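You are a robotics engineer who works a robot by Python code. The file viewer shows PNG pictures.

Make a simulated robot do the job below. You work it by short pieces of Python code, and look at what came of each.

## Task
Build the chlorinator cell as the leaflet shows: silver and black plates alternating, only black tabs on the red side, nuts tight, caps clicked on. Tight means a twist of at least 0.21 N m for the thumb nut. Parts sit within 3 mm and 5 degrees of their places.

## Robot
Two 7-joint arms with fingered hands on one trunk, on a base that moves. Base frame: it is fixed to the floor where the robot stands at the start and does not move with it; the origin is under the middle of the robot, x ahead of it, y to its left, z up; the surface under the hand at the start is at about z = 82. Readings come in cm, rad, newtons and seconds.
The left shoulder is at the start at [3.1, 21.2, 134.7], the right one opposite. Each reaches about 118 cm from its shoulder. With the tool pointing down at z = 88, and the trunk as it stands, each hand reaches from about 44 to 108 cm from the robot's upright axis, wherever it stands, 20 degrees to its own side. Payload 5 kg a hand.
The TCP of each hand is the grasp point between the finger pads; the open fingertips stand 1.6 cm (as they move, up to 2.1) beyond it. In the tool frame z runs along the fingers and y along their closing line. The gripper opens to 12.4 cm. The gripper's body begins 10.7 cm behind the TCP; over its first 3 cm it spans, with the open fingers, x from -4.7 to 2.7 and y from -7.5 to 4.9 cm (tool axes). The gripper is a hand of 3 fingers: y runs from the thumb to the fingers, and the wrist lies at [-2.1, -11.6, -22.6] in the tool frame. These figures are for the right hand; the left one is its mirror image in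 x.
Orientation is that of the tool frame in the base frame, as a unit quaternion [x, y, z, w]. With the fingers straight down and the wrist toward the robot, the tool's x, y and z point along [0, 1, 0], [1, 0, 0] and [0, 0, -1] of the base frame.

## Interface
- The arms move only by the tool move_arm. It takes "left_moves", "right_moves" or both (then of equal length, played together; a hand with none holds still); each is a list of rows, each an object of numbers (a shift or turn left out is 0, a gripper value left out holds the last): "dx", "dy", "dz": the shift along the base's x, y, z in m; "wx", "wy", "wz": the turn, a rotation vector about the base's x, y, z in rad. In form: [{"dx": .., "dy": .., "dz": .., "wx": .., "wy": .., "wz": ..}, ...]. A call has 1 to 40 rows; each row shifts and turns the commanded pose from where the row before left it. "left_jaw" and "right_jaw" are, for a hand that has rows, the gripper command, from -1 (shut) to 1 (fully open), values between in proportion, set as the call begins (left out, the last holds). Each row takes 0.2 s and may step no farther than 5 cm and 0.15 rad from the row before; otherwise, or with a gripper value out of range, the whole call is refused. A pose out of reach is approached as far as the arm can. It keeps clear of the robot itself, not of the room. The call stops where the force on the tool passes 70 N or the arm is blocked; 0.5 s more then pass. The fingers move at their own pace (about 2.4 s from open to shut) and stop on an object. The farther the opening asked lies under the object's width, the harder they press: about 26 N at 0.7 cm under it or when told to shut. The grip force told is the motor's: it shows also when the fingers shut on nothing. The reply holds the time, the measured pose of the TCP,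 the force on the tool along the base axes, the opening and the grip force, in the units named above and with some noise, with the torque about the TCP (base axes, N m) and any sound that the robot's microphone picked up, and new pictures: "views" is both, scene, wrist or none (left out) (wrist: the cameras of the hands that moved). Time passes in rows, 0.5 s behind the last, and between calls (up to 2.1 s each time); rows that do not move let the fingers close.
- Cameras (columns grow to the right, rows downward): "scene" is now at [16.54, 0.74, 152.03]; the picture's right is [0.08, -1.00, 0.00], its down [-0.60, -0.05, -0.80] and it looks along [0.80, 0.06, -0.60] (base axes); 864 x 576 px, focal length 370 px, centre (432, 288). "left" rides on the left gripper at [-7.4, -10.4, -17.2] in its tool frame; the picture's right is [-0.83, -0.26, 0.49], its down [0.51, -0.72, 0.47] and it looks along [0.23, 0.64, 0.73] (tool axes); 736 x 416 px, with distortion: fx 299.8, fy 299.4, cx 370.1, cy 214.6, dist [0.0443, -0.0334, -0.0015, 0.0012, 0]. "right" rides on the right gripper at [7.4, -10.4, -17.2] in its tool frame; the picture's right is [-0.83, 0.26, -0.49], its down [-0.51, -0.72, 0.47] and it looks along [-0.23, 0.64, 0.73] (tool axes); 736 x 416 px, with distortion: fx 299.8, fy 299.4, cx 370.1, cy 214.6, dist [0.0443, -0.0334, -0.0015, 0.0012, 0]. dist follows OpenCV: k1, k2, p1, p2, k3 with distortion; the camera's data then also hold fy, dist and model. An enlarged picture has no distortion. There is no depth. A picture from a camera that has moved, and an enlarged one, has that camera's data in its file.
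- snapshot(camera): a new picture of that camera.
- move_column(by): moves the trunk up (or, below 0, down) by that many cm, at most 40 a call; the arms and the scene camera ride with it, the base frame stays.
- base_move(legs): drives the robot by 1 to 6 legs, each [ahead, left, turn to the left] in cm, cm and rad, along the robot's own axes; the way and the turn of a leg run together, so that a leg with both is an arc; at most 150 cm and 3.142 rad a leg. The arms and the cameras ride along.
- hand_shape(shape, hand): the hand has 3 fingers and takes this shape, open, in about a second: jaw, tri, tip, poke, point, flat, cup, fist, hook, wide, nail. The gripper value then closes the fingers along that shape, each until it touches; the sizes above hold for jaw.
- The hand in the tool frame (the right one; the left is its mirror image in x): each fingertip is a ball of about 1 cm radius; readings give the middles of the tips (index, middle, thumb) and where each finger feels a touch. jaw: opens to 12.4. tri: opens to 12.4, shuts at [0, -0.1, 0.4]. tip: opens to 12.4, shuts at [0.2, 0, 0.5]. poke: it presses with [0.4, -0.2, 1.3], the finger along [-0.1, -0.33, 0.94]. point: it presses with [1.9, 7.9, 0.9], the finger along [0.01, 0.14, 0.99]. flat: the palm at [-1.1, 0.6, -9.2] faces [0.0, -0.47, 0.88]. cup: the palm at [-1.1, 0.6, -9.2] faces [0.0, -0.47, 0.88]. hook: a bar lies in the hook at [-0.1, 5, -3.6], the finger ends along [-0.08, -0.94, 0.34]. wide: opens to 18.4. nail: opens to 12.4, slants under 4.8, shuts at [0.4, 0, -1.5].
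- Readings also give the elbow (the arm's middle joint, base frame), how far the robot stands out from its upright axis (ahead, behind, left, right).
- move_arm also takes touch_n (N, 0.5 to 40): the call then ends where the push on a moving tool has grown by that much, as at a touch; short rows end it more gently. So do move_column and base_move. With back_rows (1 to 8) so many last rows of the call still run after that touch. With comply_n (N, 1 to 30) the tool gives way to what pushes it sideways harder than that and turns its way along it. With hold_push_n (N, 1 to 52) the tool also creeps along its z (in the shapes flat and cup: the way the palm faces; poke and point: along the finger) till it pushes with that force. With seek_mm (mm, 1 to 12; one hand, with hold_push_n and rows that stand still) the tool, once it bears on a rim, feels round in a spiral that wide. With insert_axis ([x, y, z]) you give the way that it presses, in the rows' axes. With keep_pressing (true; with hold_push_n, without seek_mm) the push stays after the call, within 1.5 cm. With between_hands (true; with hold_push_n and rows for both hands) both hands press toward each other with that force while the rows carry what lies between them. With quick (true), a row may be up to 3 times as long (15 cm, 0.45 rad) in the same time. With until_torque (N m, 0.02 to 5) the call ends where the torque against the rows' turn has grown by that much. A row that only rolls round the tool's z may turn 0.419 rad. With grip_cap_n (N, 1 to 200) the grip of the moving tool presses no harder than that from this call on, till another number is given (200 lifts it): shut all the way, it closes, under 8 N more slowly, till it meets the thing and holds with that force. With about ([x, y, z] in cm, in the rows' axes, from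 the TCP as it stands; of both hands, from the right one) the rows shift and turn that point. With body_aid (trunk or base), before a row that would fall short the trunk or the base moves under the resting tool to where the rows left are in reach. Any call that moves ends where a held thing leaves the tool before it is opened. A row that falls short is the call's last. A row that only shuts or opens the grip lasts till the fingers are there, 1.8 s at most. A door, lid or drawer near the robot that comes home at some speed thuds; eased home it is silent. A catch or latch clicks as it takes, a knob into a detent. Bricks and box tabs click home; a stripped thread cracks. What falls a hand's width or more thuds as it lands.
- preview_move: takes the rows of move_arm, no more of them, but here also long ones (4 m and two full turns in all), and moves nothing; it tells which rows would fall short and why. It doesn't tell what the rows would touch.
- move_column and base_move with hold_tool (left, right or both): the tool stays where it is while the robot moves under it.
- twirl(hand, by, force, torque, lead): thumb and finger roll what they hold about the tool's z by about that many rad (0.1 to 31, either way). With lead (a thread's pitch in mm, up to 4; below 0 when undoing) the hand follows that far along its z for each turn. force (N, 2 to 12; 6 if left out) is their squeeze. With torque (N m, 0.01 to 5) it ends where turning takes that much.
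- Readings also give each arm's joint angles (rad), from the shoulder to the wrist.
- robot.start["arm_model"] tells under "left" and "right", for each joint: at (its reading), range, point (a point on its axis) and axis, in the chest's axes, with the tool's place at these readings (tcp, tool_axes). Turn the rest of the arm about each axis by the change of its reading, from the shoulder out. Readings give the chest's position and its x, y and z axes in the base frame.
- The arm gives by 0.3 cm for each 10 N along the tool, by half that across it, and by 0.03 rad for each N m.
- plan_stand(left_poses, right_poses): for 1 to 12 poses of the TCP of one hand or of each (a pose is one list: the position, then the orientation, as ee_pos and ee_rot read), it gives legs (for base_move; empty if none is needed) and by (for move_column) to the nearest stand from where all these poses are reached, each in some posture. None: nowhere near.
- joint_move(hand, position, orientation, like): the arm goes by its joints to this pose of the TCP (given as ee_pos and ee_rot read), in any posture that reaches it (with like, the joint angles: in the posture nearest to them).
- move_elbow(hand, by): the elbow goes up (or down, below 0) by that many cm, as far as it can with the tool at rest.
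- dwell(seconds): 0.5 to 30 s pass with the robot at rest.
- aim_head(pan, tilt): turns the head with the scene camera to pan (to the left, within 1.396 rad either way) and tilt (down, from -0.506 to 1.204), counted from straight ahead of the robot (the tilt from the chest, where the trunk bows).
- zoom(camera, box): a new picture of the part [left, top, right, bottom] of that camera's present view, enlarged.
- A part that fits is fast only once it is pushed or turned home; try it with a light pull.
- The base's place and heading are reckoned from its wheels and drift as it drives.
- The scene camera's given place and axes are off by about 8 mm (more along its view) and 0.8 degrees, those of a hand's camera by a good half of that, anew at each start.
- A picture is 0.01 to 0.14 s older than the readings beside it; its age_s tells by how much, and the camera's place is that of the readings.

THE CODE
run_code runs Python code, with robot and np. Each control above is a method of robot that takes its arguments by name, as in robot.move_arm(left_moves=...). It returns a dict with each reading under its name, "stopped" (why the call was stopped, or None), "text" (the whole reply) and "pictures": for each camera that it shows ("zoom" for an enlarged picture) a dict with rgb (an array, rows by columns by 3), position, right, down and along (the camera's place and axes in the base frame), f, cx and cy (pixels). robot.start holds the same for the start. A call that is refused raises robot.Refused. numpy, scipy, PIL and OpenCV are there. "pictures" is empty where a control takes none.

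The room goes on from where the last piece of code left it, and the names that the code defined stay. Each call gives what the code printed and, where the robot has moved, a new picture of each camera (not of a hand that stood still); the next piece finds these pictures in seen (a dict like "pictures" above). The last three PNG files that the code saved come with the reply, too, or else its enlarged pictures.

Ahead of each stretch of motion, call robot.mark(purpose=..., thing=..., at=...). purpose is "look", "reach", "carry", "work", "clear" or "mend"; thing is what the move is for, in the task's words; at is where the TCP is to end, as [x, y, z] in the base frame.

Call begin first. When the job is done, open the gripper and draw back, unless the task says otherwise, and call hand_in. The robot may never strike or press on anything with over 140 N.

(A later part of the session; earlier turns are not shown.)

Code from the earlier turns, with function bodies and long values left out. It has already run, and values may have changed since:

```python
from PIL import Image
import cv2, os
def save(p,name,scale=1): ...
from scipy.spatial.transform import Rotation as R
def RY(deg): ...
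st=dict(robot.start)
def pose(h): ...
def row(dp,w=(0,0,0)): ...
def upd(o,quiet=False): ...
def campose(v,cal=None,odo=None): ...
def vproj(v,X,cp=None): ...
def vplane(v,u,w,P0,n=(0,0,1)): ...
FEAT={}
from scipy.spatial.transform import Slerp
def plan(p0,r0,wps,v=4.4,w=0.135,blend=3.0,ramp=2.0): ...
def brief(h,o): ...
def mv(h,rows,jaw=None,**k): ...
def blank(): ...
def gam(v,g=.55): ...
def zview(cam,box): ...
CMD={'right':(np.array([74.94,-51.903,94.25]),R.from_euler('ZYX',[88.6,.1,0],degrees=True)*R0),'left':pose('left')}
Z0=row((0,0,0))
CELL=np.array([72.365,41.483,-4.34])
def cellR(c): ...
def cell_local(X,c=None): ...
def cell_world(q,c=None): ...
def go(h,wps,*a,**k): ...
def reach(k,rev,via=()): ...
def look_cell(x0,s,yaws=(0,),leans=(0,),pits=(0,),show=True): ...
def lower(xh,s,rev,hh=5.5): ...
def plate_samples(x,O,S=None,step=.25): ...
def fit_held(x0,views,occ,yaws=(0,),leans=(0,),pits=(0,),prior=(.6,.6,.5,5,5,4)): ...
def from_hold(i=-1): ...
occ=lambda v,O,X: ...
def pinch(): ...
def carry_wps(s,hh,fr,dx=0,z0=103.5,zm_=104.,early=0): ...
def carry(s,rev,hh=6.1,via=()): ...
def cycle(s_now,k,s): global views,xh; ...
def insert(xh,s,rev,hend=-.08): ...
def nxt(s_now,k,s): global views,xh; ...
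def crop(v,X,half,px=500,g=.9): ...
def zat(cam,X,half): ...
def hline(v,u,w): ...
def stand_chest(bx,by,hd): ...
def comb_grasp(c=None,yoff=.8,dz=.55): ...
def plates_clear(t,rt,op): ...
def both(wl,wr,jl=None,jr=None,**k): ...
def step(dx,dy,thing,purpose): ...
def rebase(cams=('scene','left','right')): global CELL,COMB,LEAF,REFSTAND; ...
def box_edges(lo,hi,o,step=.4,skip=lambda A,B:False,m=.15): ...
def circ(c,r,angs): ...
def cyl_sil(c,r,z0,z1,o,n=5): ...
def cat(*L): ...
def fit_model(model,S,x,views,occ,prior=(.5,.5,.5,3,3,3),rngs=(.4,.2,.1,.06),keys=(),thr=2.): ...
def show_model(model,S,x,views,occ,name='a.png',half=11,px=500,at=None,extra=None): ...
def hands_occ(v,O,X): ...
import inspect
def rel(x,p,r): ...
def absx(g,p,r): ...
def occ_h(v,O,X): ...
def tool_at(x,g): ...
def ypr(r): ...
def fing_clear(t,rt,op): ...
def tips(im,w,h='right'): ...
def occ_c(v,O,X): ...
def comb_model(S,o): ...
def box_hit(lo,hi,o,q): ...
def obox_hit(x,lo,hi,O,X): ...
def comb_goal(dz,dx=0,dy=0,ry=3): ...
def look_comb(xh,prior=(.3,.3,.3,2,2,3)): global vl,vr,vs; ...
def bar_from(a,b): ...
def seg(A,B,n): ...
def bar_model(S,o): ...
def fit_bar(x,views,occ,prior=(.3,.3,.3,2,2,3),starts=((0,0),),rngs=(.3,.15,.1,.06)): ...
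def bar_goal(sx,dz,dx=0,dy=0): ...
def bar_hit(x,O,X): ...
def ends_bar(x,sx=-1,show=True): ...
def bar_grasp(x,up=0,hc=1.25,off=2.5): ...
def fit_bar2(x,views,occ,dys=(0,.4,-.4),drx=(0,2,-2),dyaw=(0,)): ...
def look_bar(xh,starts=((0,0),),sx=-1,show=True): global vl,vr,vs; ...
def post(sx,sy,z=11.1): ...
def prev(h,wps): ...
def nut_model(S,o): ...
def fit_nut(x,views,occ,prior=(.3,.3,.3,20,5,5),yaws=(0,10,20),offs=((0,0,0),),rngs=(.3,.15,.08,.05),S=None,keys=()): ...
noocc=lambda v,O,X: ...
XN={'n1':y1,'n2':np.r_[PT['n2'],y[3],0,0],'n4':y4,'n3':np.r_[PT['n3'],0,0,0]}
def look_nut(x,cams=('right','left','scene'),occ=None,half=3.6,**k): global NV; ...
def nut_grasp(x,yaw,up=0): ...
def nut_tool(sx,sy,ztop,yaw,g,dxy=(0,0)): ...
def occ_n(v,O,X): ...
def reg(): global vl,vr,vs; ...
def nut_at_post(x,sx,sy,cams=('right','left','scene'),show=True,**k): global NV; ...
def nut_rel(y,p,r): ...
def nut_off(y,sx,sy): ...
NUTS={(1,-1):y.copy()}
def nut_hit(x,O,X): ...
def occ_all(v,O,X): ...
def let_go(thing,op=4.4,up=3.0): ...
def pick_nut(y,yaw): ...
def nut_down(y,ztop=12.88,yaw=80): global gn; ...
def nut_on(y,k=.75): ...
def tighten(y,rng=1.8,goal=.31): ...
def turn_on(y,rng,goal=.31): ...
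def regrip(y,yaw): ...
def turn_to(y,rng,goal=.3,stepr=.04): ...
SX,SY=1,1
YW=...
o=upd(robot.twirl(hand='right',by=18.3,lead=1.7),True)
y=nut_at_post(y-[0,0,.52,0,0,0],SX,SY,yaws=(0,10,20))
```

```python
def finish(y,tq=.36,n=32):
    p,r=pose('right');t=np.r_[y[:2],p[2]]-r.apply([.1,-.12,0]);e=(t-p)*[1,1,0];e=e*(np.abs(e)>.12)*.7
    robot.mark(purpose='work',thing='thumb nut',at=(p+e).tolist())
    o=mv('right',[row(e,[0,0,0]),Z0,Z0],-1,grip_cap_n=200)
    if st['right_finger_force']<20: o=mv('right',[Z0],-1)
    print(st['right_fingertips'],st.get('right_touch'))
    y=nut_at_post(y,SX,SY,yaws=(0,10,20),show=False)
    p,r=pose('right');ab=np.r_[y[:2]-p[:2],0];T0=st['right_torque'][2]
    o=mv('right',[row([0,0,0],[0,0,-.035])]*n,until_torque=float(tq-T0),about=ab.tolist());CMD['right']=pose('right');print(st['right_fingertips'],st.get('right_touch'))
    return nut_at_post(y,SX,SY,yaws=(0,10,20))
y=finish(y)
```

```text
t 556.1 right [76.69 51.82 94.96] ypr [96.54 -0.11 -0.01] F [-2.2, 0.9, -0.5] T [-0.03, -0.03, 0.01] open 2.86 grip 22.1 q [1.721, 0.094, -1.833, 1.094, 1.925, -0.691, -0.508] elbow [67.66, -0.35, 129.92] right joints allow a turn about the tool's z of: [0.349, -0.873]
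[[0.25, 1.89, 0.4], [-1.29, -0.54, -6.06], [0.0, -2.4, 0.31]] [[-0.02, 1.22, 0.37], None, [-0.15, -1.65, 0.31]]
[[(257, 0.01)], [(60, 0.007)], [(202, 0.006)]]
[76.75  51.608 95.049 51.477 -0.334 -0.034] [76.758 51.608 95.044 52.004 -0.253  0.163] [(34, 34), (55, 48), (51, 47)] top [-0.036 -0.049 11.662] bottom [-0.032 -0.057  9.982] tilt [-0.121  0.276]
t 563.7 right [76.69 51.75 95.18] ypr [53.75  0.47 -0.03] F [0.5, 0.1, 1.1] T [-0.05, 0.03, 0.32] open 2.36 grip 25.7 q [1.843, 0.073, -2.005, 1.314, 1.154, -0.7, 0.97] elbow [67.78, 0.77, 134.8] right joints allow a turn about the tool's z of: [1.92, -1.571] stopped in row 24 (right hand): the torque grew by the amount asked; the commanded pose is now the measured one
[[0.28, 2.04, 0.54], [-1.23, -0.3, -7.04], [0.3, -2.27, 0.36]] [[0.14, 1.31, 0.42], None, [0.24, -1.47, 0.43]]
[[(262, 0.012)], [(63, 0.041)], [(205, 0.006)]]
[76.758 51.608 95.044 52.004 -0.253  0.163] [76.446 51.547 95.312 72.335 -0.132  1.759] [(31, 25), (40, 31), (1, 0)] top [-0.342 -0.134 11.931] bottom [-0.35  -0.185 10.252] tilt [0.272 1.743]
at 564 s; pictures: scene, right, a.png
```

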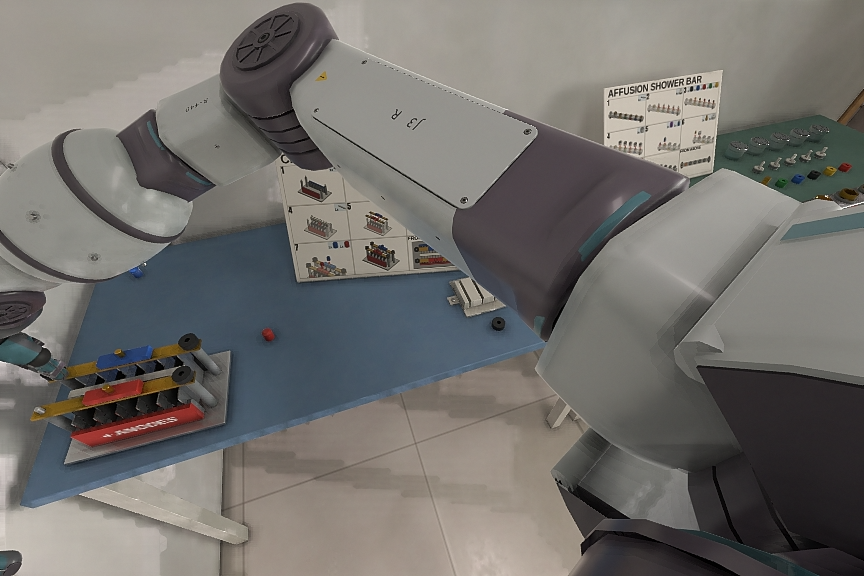

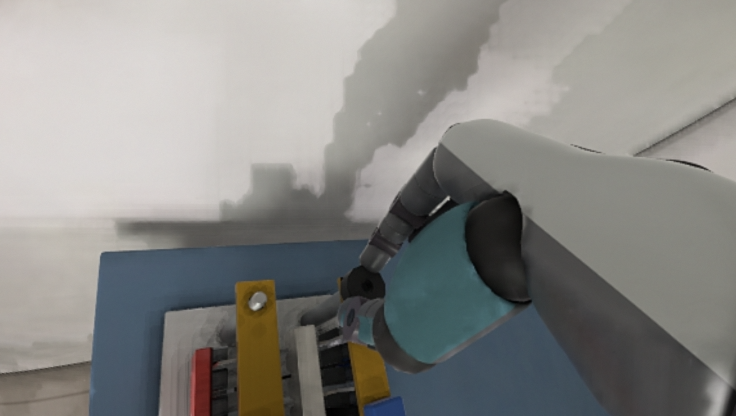

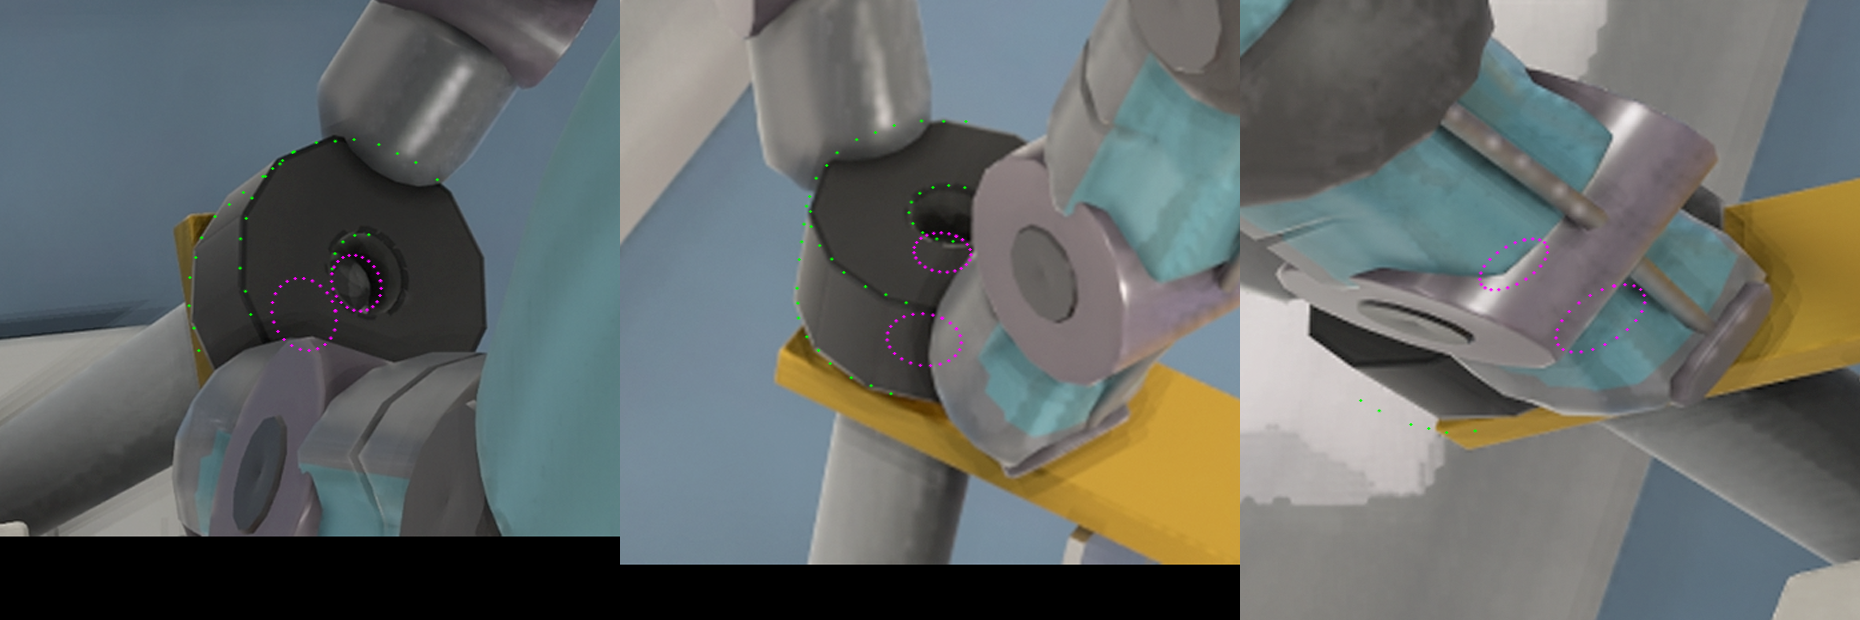

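```python
y[:3]=cell_world([3.4,10.6,11.58]);y[4:]=0;NUTS[(SX,SY)]=y.copy()
v=zview('scene',[430,260,560,345]);save(v,'a.png',1)
XN['n4'],q=fit_nut(XN['n4'],[v],noocc,prior=(.3,.3,.01,20,.1,.1));print(XN['n4'],q)
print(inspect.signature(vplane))
p,r=pose('right');CMD['right']=(p,r)
for yw in(39,69):
    tg,rg=nut_grasp(XN['n4'],yw);sl=Slerp([0,1],R.concatenate([r,rg]))
    wps=[(p+[0,0,3],r,0),(p+[-1,-6,5],sl(.1),3),(np.array([69,5,99]),sl(.6),6),(tg+[0,3,10],rg,4),(tg+[0,0,3],rg),(tg,rg)]
    _=go('right',wps,dry=True)
blank()
```

```text
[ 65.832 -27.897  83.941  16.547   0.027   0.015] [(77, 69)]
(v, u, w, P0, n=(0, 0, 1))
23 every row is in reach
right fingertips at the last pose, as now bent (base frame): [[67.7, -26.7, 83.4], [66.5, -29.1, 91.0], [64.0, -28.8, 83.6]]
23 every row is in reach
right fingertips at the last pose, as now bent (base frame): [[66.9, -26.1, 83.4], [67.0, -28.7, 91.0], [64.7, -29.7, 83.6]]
at 564 s; pictures: scene, a.png
```

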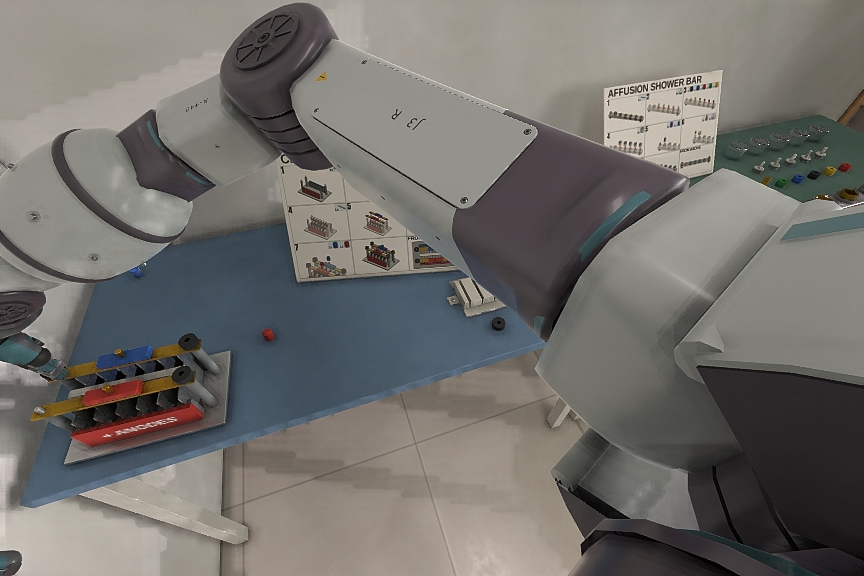

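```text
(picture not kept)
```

```python
im=gam(v,.85)['rgb'].copy()
for X in([66,-28,82.3],[70,-24,82.3],[70,-28,82.3],[70,-32,82.3],[72,-24,86],[72,-28,86],[74,-24,86],[74,-28,86]):
    u=vproj(v,np.array(X,float));cv2.circle(im,tuple(np.round(u).astype(int).ravel()),3,(255,0,0) if X[2]<83 else (0,255,0),-1)
Image.fromarray(im).save('b.png')
```

```text
at 564 s; pictures: b.png
```

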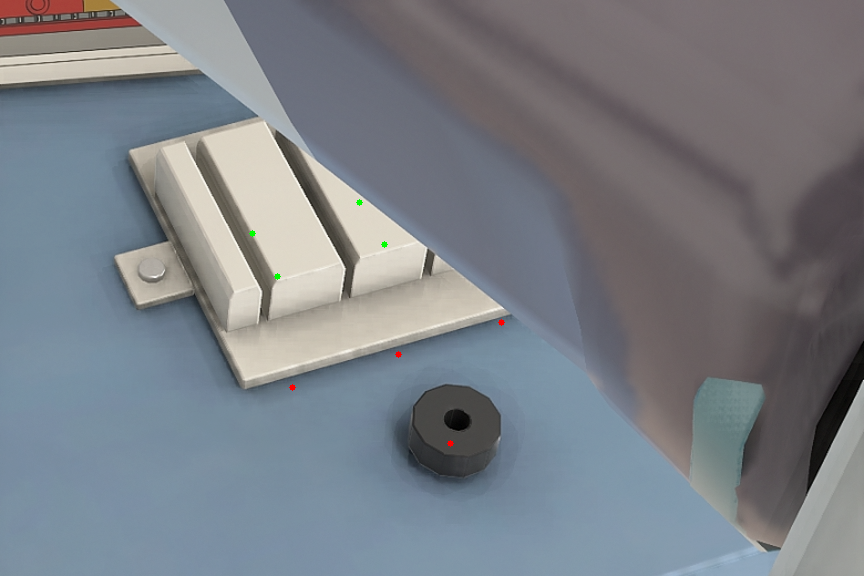

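```python
let_go('thumb nut')
tg,rg=nut_grasp(XN['n4'],60);print(ypr(rg))
p,r=CMD['right'];sl=Slerp([0,1],R.concatenate([r,rg]))
wps=[(p+[-1,-6,2],sl(.1),3),(np.array([69,5,99]),sl(.6),6),(tg+[0,3,10],rg,4),(tg+[0,0,3],rg)]
robot.mark(purpose='reach',thing='thumb nut',at=tg.tolist())
o=go('right',wps,v=4.4)
y=look_nut(XN['n4'],cams=('right',),prior=(.3,.3,.01,10,.1,.1),yaws=(0,10,-10));print(st['right_fingertips'])
```

```text
t 566.3 right [76.84 51.77 98.03] ypr [53.42  0.36  0.  ] F [-0.5, 0.2, -0.3] T [0.01, 0.02, -0.03] open 4.37 grip 0.1 q [1.878, 0.08, -1.99, 1.333, 1.189, -0.723, 0.96] elbow [67.86, 0.4, 136.76] right joints allow a turn about the tool's z of: [1.92, -1.571]
[60.55  0.    0.  ]
t 571.1 right [ 66.07 -28.14  86.93] ypr [59.98 -0.22  0.06] F [-0.1, -0.4, 0.1] T [0.01, -0.02, 0.01] open 4.41 grip 0.1 q [1.82, 1.773, -2.201, 2.086, 1.642, -0.449, -0.609] elbow [32.7, -62.67, 132.66] right joints allow a turn about the tool's z of: [0.0, -3.142]
   err [ 0.147 -0.261 -0.04 ] [ 0.222 -0.058 -0.565]
[ 65.832 -27.897  83.941  16.547   0.027   0.015] [ 65.862 -27.929  83.941  17.116   0.017   0.01 ] [(60, 58)]
[[0.1, 3.21, 0.59], [-1.19, -0.52, -5.62], [0.0, -3.27, 0.42]]
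at 571 s; pictures: scene, right, a.png
```

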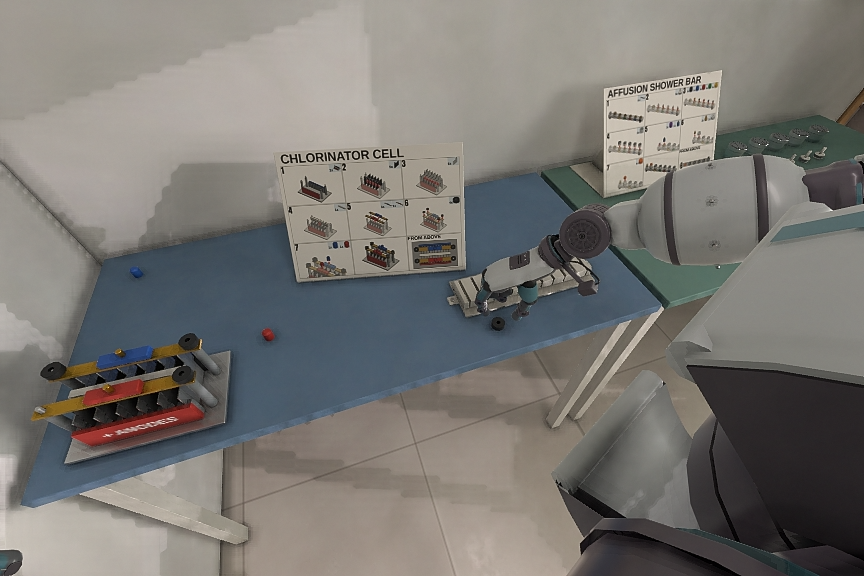

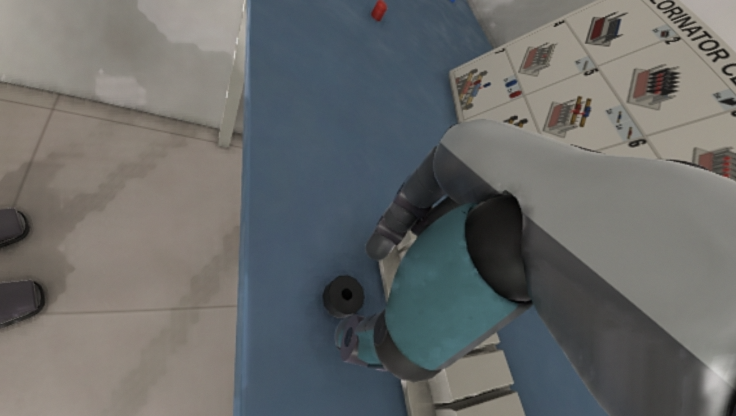

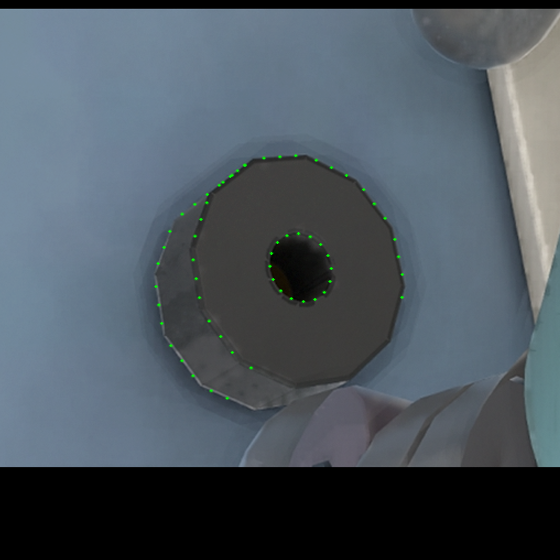

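```python
v=zview('right',[0,150,260,380]);save(v,'b.png',1)
cp_=campose(v);H,W=v['rgb'].shape[:2]
for (u_,w_) in((20,228),(35,300)):
    pic=seen['right'];d=np.array(pic['right'])*(u_-370)/300+np.array(pic['down'])*(w_-214.6)/300+np.array(pic['along']);o_=np.array(pic['position'])
    print([ (o_+d*(z-o_[2])/d[2]).round(1) for z in(0,15,30)])
print(st['robot x, y, heading'],st['stands out'])
```

```text
[array([17.7, 15.5,  0. ]), array([23. ,  8.5, 15. ]), array([28.3,  1.4, 30. ])]
[array([24.6, -3.7,  0. ]), array([28.9, -8. , 15. ]), array([ 33.2, -12.3,  30. ])]
[12.61, 3.12, 0.35] [57.3, 26.0, 51.5, 76.6]
at 571 s; pictures: b.png
```

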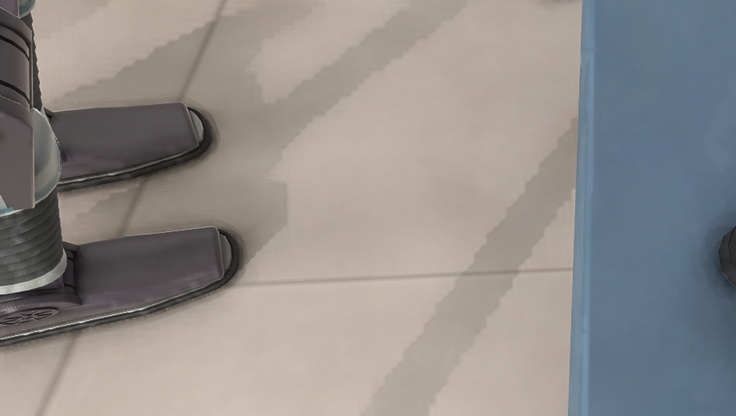

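```python
def pick_nut(y,yaw):
    tg,rg=nut_grasp(y,yaw);e=pose('right')[0]-CMD['right'][0]
    o=go('right',[(tg-.4*e*[1,1,0],rg)],v=1.5,ramp=1)
    if o['stopped'] or abs(o['right_contact_force'][2])>4: return None
    e=tg-pose('right')[0];e=e*(np.abs(e)>.12)*.7
    o=mv('right',[row(e,[0,0,0]),Z0,Z0,Z0],-1,grip_cap_n=10);CMD['right']=(CMD['right'][0]+e,rg)
    if st['right_finger_force']<7: o=mv('right',[Z0],-1)
    print(st['right_fingertips'],st.get('right_touch'))
    return look_nut(y,cams=('right','scene'),occ=occ_n,prior=(.3,.3,.1,10,2,2),yaws=(0,10,-10))
y=pick_nut(y,60)
FEAT.pop('n4',None)
p0,r0=pose('right');y[2]=83.95;y[4:]=0;gn=rel(y,p0,r0);print(gn[0])
SX,SY=-1,1;YW=97
th,rh=nut_tool(SX,SY,13.8,YW,gn);p,r=CMD['right']
wps=[(p+[0,0,6],r,3),(np.array([67.5,12,99.8]),RY(72),6),(th+[-.3,-3,2.8],rh,2.5),(th,rh)]
rows=plan(p,r,wps+[(th-[0,0,2.2],rh)]);print(len(rows),robot.preview_move(right_moves=rows+[row([0,0,0],[0,0,-.12])]*9)['text'])
```

```text
t 572.3 right [ 66.04 -27.78  83.99] ypr [60.82 -0.08  0.14] F [-0.3, -0.7, -0.1] T [0.02, 0.01, 0.02] open 4.41 grip 0.1 q [1.724, 1.705, -2.194, 2.042, 1.681, -0.353, -0.653] elbow [35.4, -61.85, 133.31] right joints allow a turn about the tool's z of: [0.0, -3.142]
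   err [0.126 0.063 0.02 ] [ 0.14   0.082 -0.3  ]
t 574.3 right [ 66.11 -28.01  83.89] ypr [60.82 -0.11  0.03] F [-0.3, 0.2, -0.3] T [-0.02, -0.04, -0.02] open 2.76 grip 10.5 q [1.724, 1.707, -2.194, 2.04, 1.684, -0.353, -0.656] elbow [35.34, -61.79, 133.13] right joints allow a turn about the tool's z of: [0.0, -3.142]
[[0.12, 2.16, 0.57], [-1.18, -0.4, -6.7], [0.0, -2.35, 0.35]] [[0.33, 1.41, 0.56], None, [0.2, -1.53, 0.26]]
[ 65.862 -27.929  83.941  17.116   0.017   0.01 ] [ 65.834 -27.802  83.92   19.892   0.259   0.635] [(49, 46), (58, 56)]
[ 0.342  0.047 -0.06 ]
23 every row is in reach
right fingertips at the last pose, as now bent (base frame): [[72.1, 53.6, 94.4], [70.7, 50.9, 101.6], [68.5, 50.9, 94.6]]
at 574 s; pictures: scene, right, a.png
```

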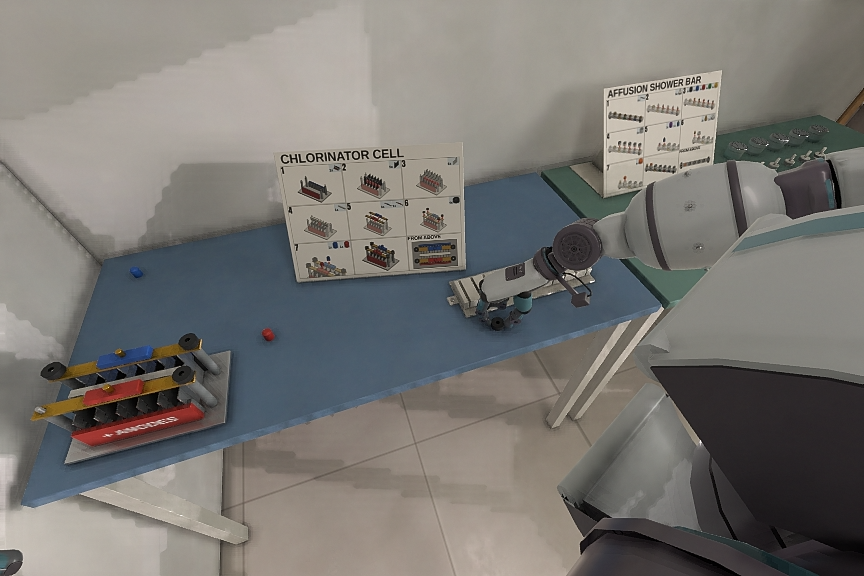

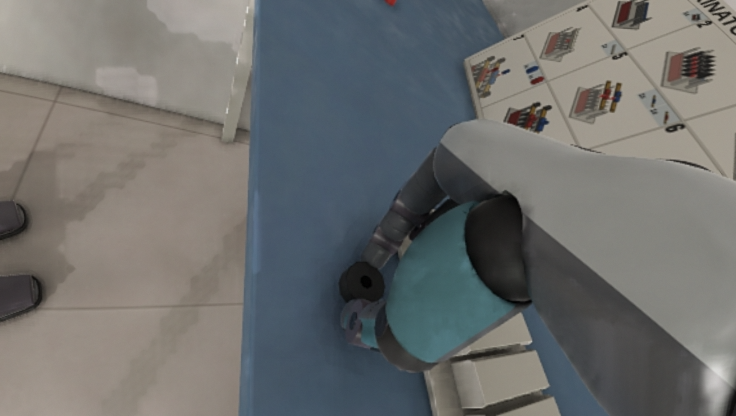

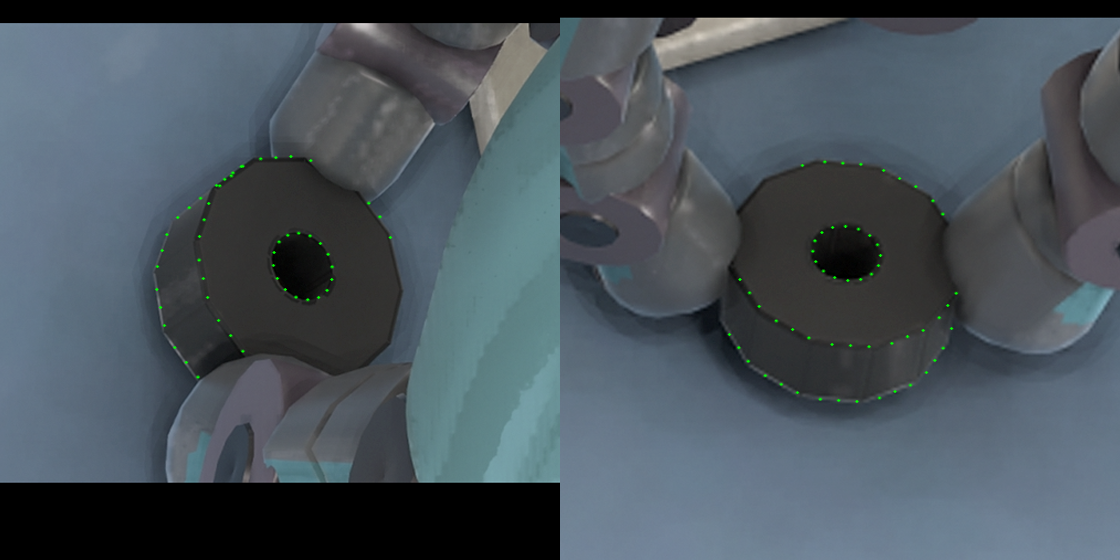

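```python
robot.mark(purpose='carry',thing='thumb nut',at=(th-[0,0,1.7]).tolist())
o=go('right',wps,v=4.2,hold=1)
p,r=pose('right');y=nut_at_post(absx(gn,p,r),SX,SY,yaws=(0,10,-10));print(st['right_fingertips'])
```

```text
t 579.3 right [70.61 52.25 97.08] ypr [96.65  0.11  0.12] F [-0.7, 0.6, -0.3] T [-0.01, -0.01, -0.03] open 2.6 grip 9.9 q [1.689, 0.133, -1.719, 1.278, 1.658, -0.749, -0.257] elbow [67.96, -1.98, 128.33] right joints allow a turn about the tool's z of: [2.793, -1.222]
   err [ 0.246  0.069 -0.042] [-0.121  0.107 -0.348]
[[(244, 0.011)], [(78, 0.028)], [(200, 0.006)]]
[70.265 52.257 97.14  55.728 -0.074  0.226] [70.274 52.118 97.272 53.276 -1.073  1.02 ] [(49, 48), (64, 59), (54, 50)] top [ 0.26  -0.048 13.89 ] bottom [ 0.271 -0.09  12.211] tilt [-0.363  1.435]
[[0.12, 2.16, 0.57], [-1.19, -0.42, -7.0], [0.0, -2.35, 0.35]]
at 579 s; pictures: scene, right, a.png
```

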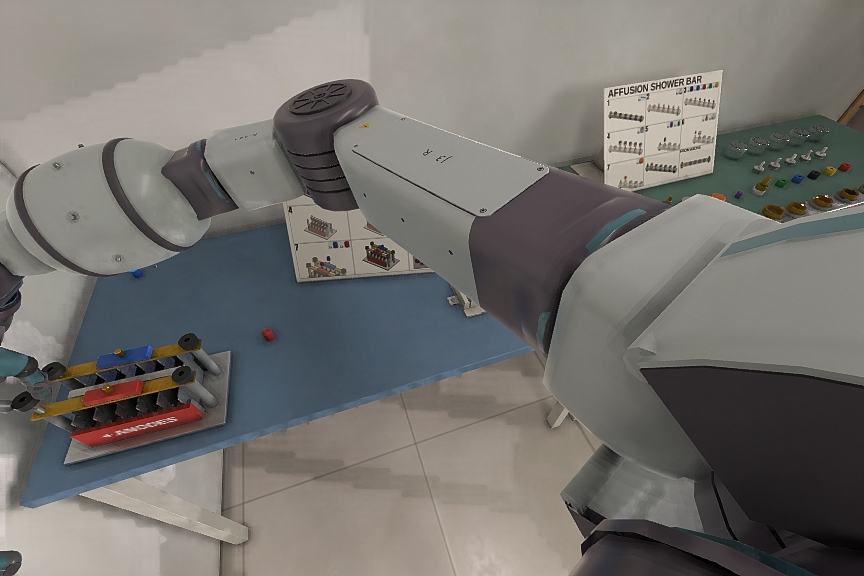

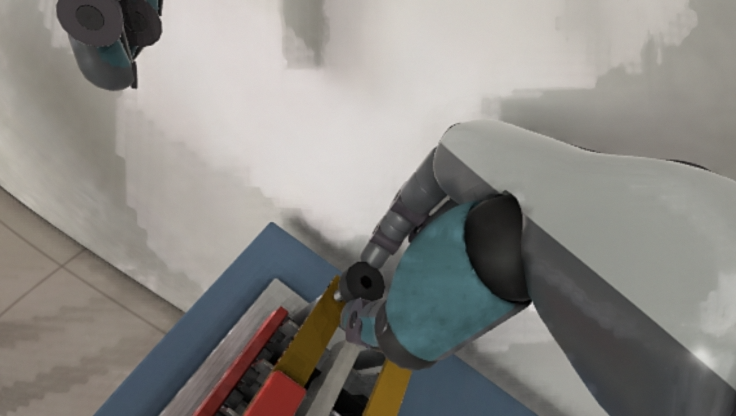

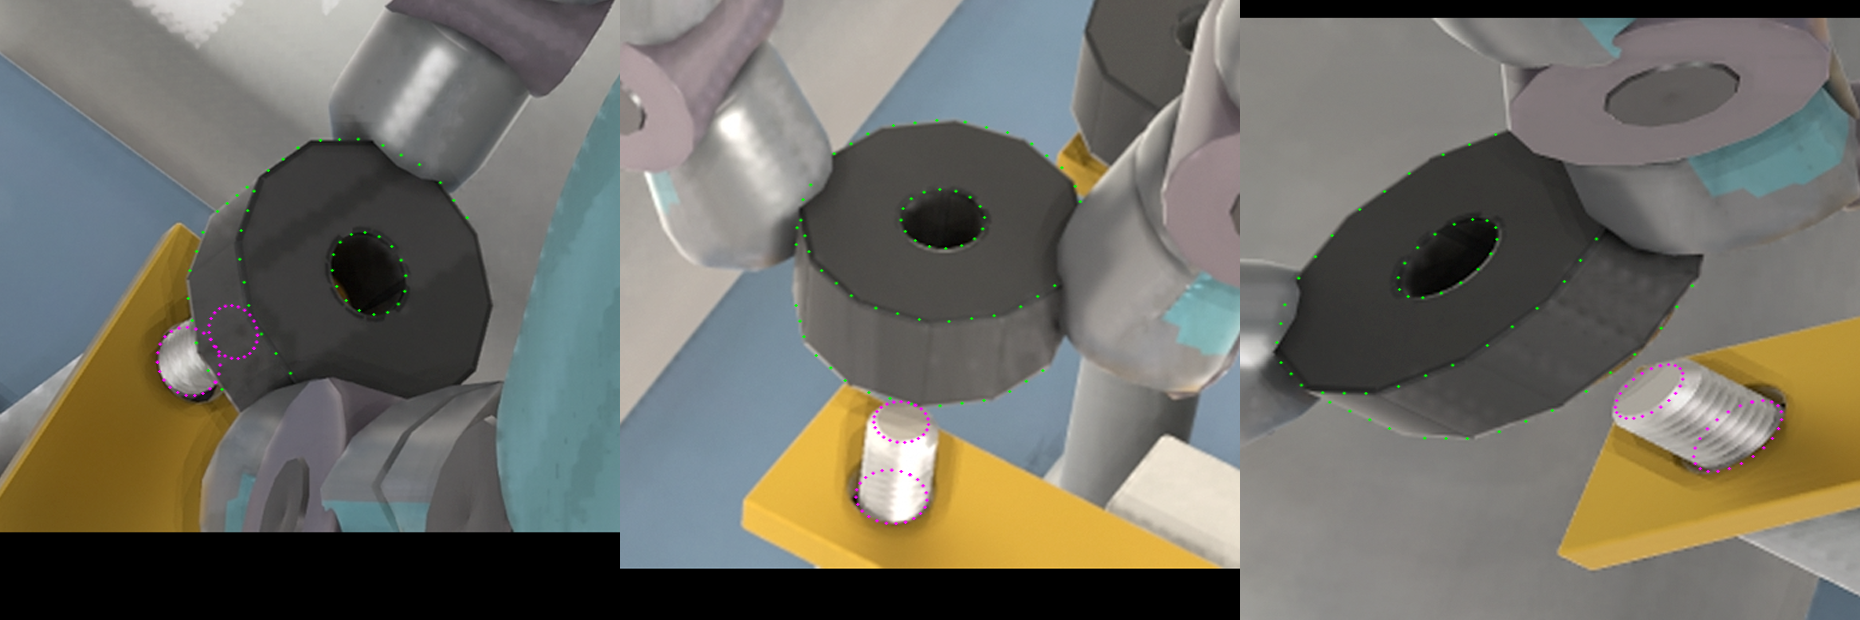

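```python
y=nut_down(y,ztop=13.1,yaw=YW)
```

```text
t 580.4 right [70.71 52.32 96.37] ypr [96.88  0.11  0.01] F [0.0, 0.5, 0.1] T [-0.03, 0.02, 0.01] open 2.6 grip 10.0 q [1.689, 0.129, -1.737, 1.274, 1.66, -0.73, -0.258] elbow [67.77, -1.65, 128.58] right joints allow a turn about the tool's z of: [2.793, -1.222]
   err [ 0.361 -0.031  0.08 ] [-0.114 -0.007 -0.119]
[[(239, 0.013)], [(75, 0.031)], [(204, 0.007)]]
[70.374 52.187 96.561 53.503 -1.16   0.946] [70.322 52.263 96.37  52.732 -0.924  0.76 ] [(46, 39), (59, 51), (54, 51)] top [ 0.296  0.101 12.989] bottom [ 0.307  0.067 11.309] tilt [-0.365  1.139]
at 580 s; pictures: scene, right, a.png
```

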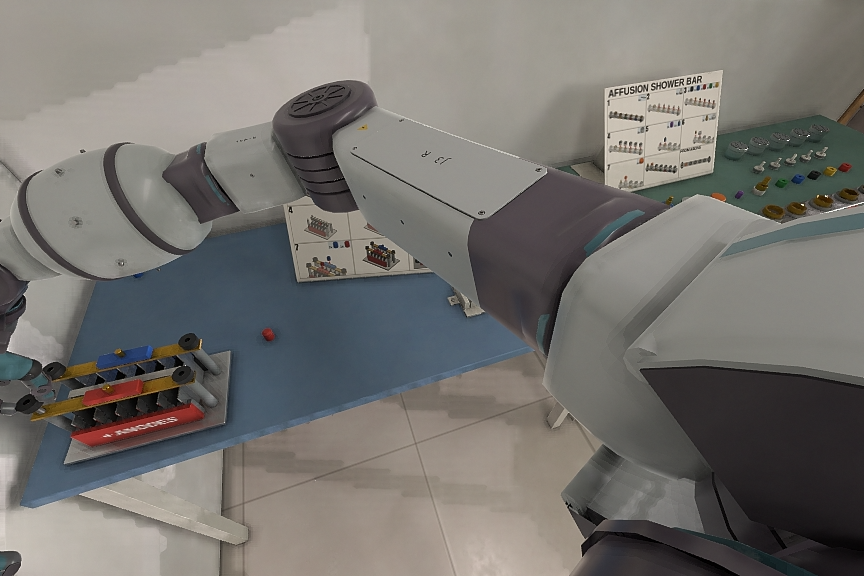

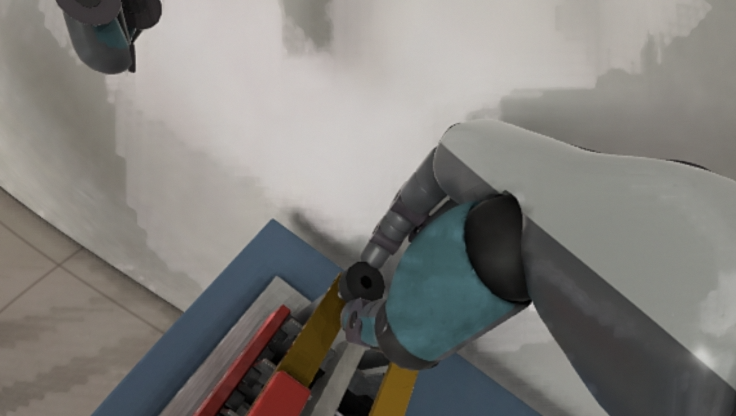

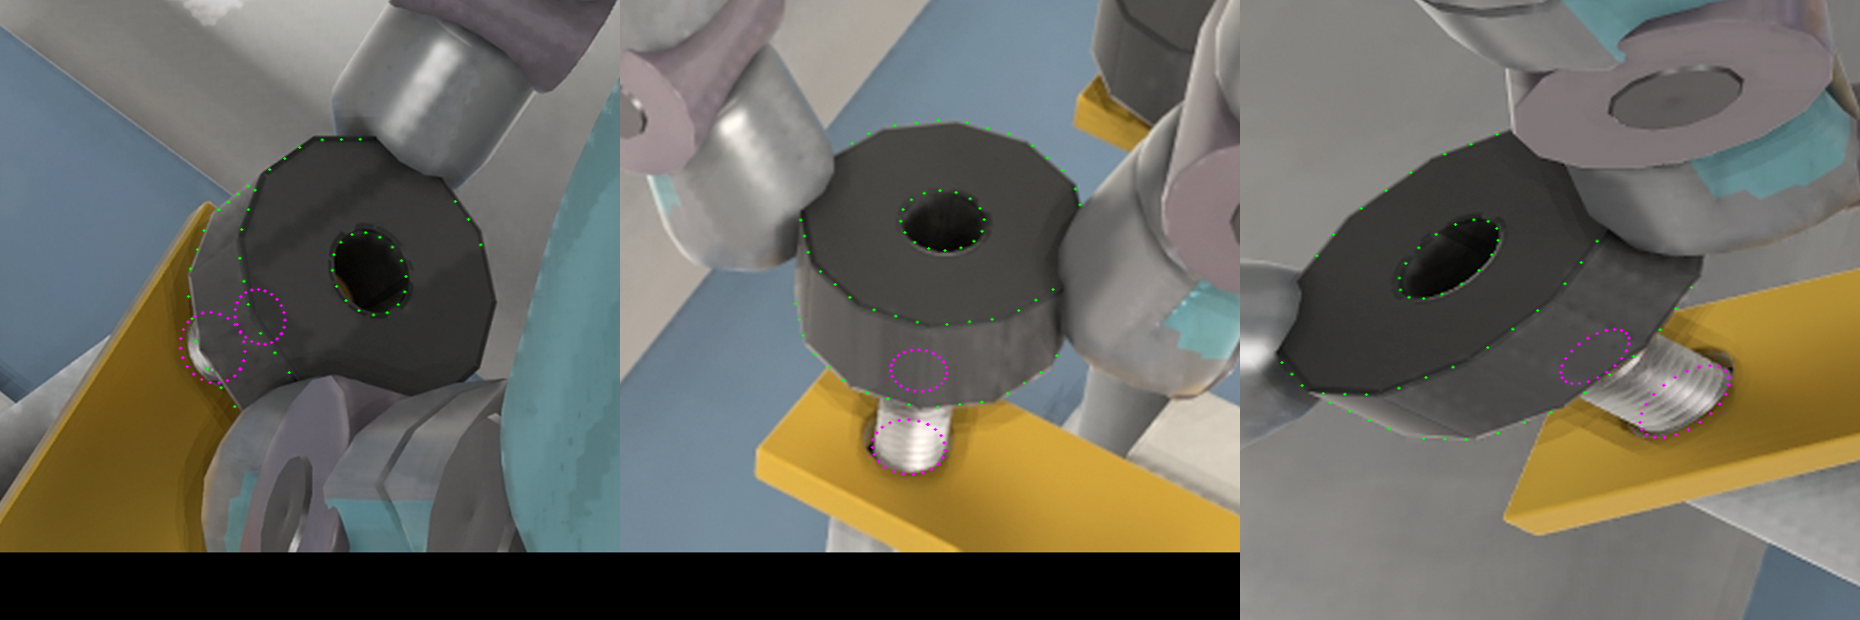

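```python
e=nut_off(y,SX,SY)-[-.02,-.03,0];p,r=CMD['right'];d=cellR(CELL).apply([-e[0],-e[1],0])*.9;print(e)
o=go('right',[(p+d,r)],v=.3,ramp=0)
y=nut_at_post(y+np.r_[d,0,0,0],SX,SY,yaws=(0,))
```

```text
[ 0.324  0.107 11.789]
t 581.2 right [70.21 52.34 96.41] ypr [96.88  0.    0.  ] F [-0.7, 0.7, -0.5] T [-0.01, 0.01, 0.01] open 2.6 grip 10.3 q [1.691, 0.127, -1.738, 1.283, 1.651, -0.728, -0.243] elbow [67.77, -1.65, 128.58] right joints allow a turn about the tool's z of: [2.793, -1.222]
   err [0.033 0.073 0.092] [ 0.04   0.002 -0.077]
[[(236, 0.01)], [(70, 0.019)], [(201, 0.006)]]
[70.024 52.19  96.37  52.732 -0.924  0.76 ] [69.893 52.304 96.459 52.331 -1.002  0.749] [(44, 44), (58, 44), (54, 52)] top [-0.135  0.108 13.078] bottom [-0.122  0.074 11.398] tilt [-0.428  1.175]
at 581 s; pictures: scene, right, a.png
```

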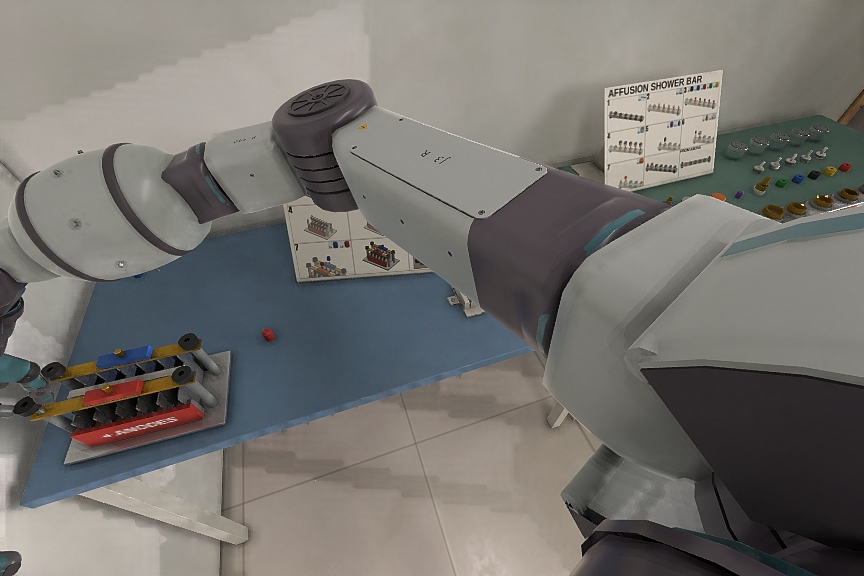

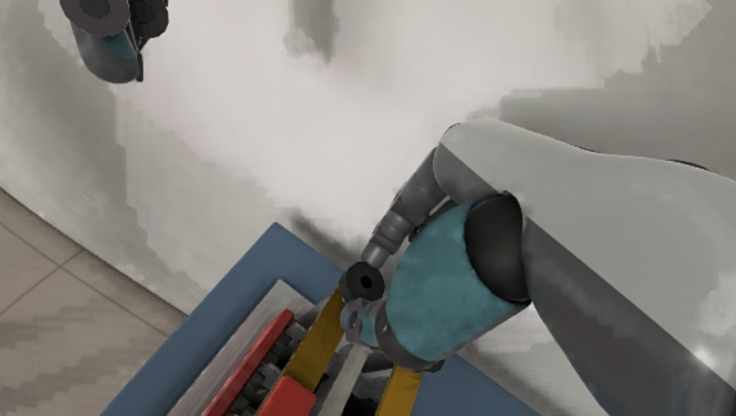

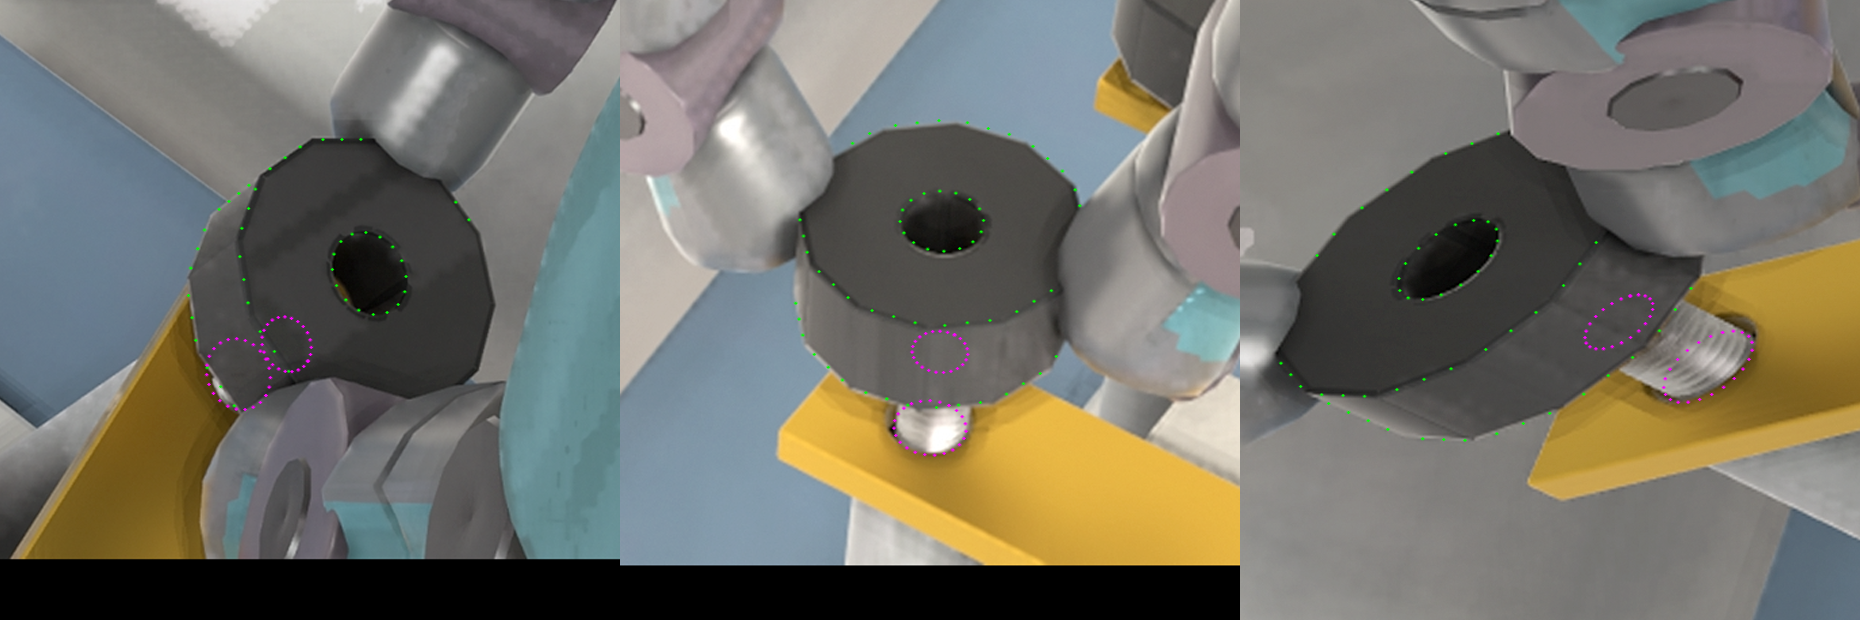

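```python
p,r=CMD['right'];d=cellR(CELL).apply([.03,-.11,0]);dz=cell_local(y[:3])[2]-11.9
robot.mark(purpose='work',thing='thumb nut',at=(p+d-[0,0,dz]).tolist())
o=go('right',[(p+d+[0,0,-.12],r,0),(p+d+[0,0,-dz],r)],v=.17,ramp=0,touch_n=3)
p,r=pose('right');y=nut_at_post(absx(gn,p,r),SX,SY,yaws=(0,))
```

```text
t 583.2 right [70.36 52.28 95.32] ypr [96.88  0.    0.  ] F [2.2, -0.1, -1.8] T [-0.01, 0.03, 0.05] open 2.62 grip 10.3 q [1.677, 0.127, -1.738, 1.278, 1.644, -0.723, -0.25] elbow [68.04, -1.73, 127.6] right joints allow a turn about the tool's z of: [2.793, -1.222] stopped in row 8 (right hand): the force on the tool changed by as much as was asked; the commanded pose now lies on the row's line, as far along as the tool got
[[(232, 0.012)], [(73, 0.019)], [(191, 0.007)]]
[70.024 52.146 95.511 53.501 -1.087  0.858] [70.028 52.185 95.5   51.763 -0.178  0.375] [(48, 46), (62, 60), (56, 52)] top [ 0.009 -0.    12.119] bottom [ 0.008 -0.012 10.439] tilt [0.061 0.411]
at 583 s; pictures: scene, right, a.png
```

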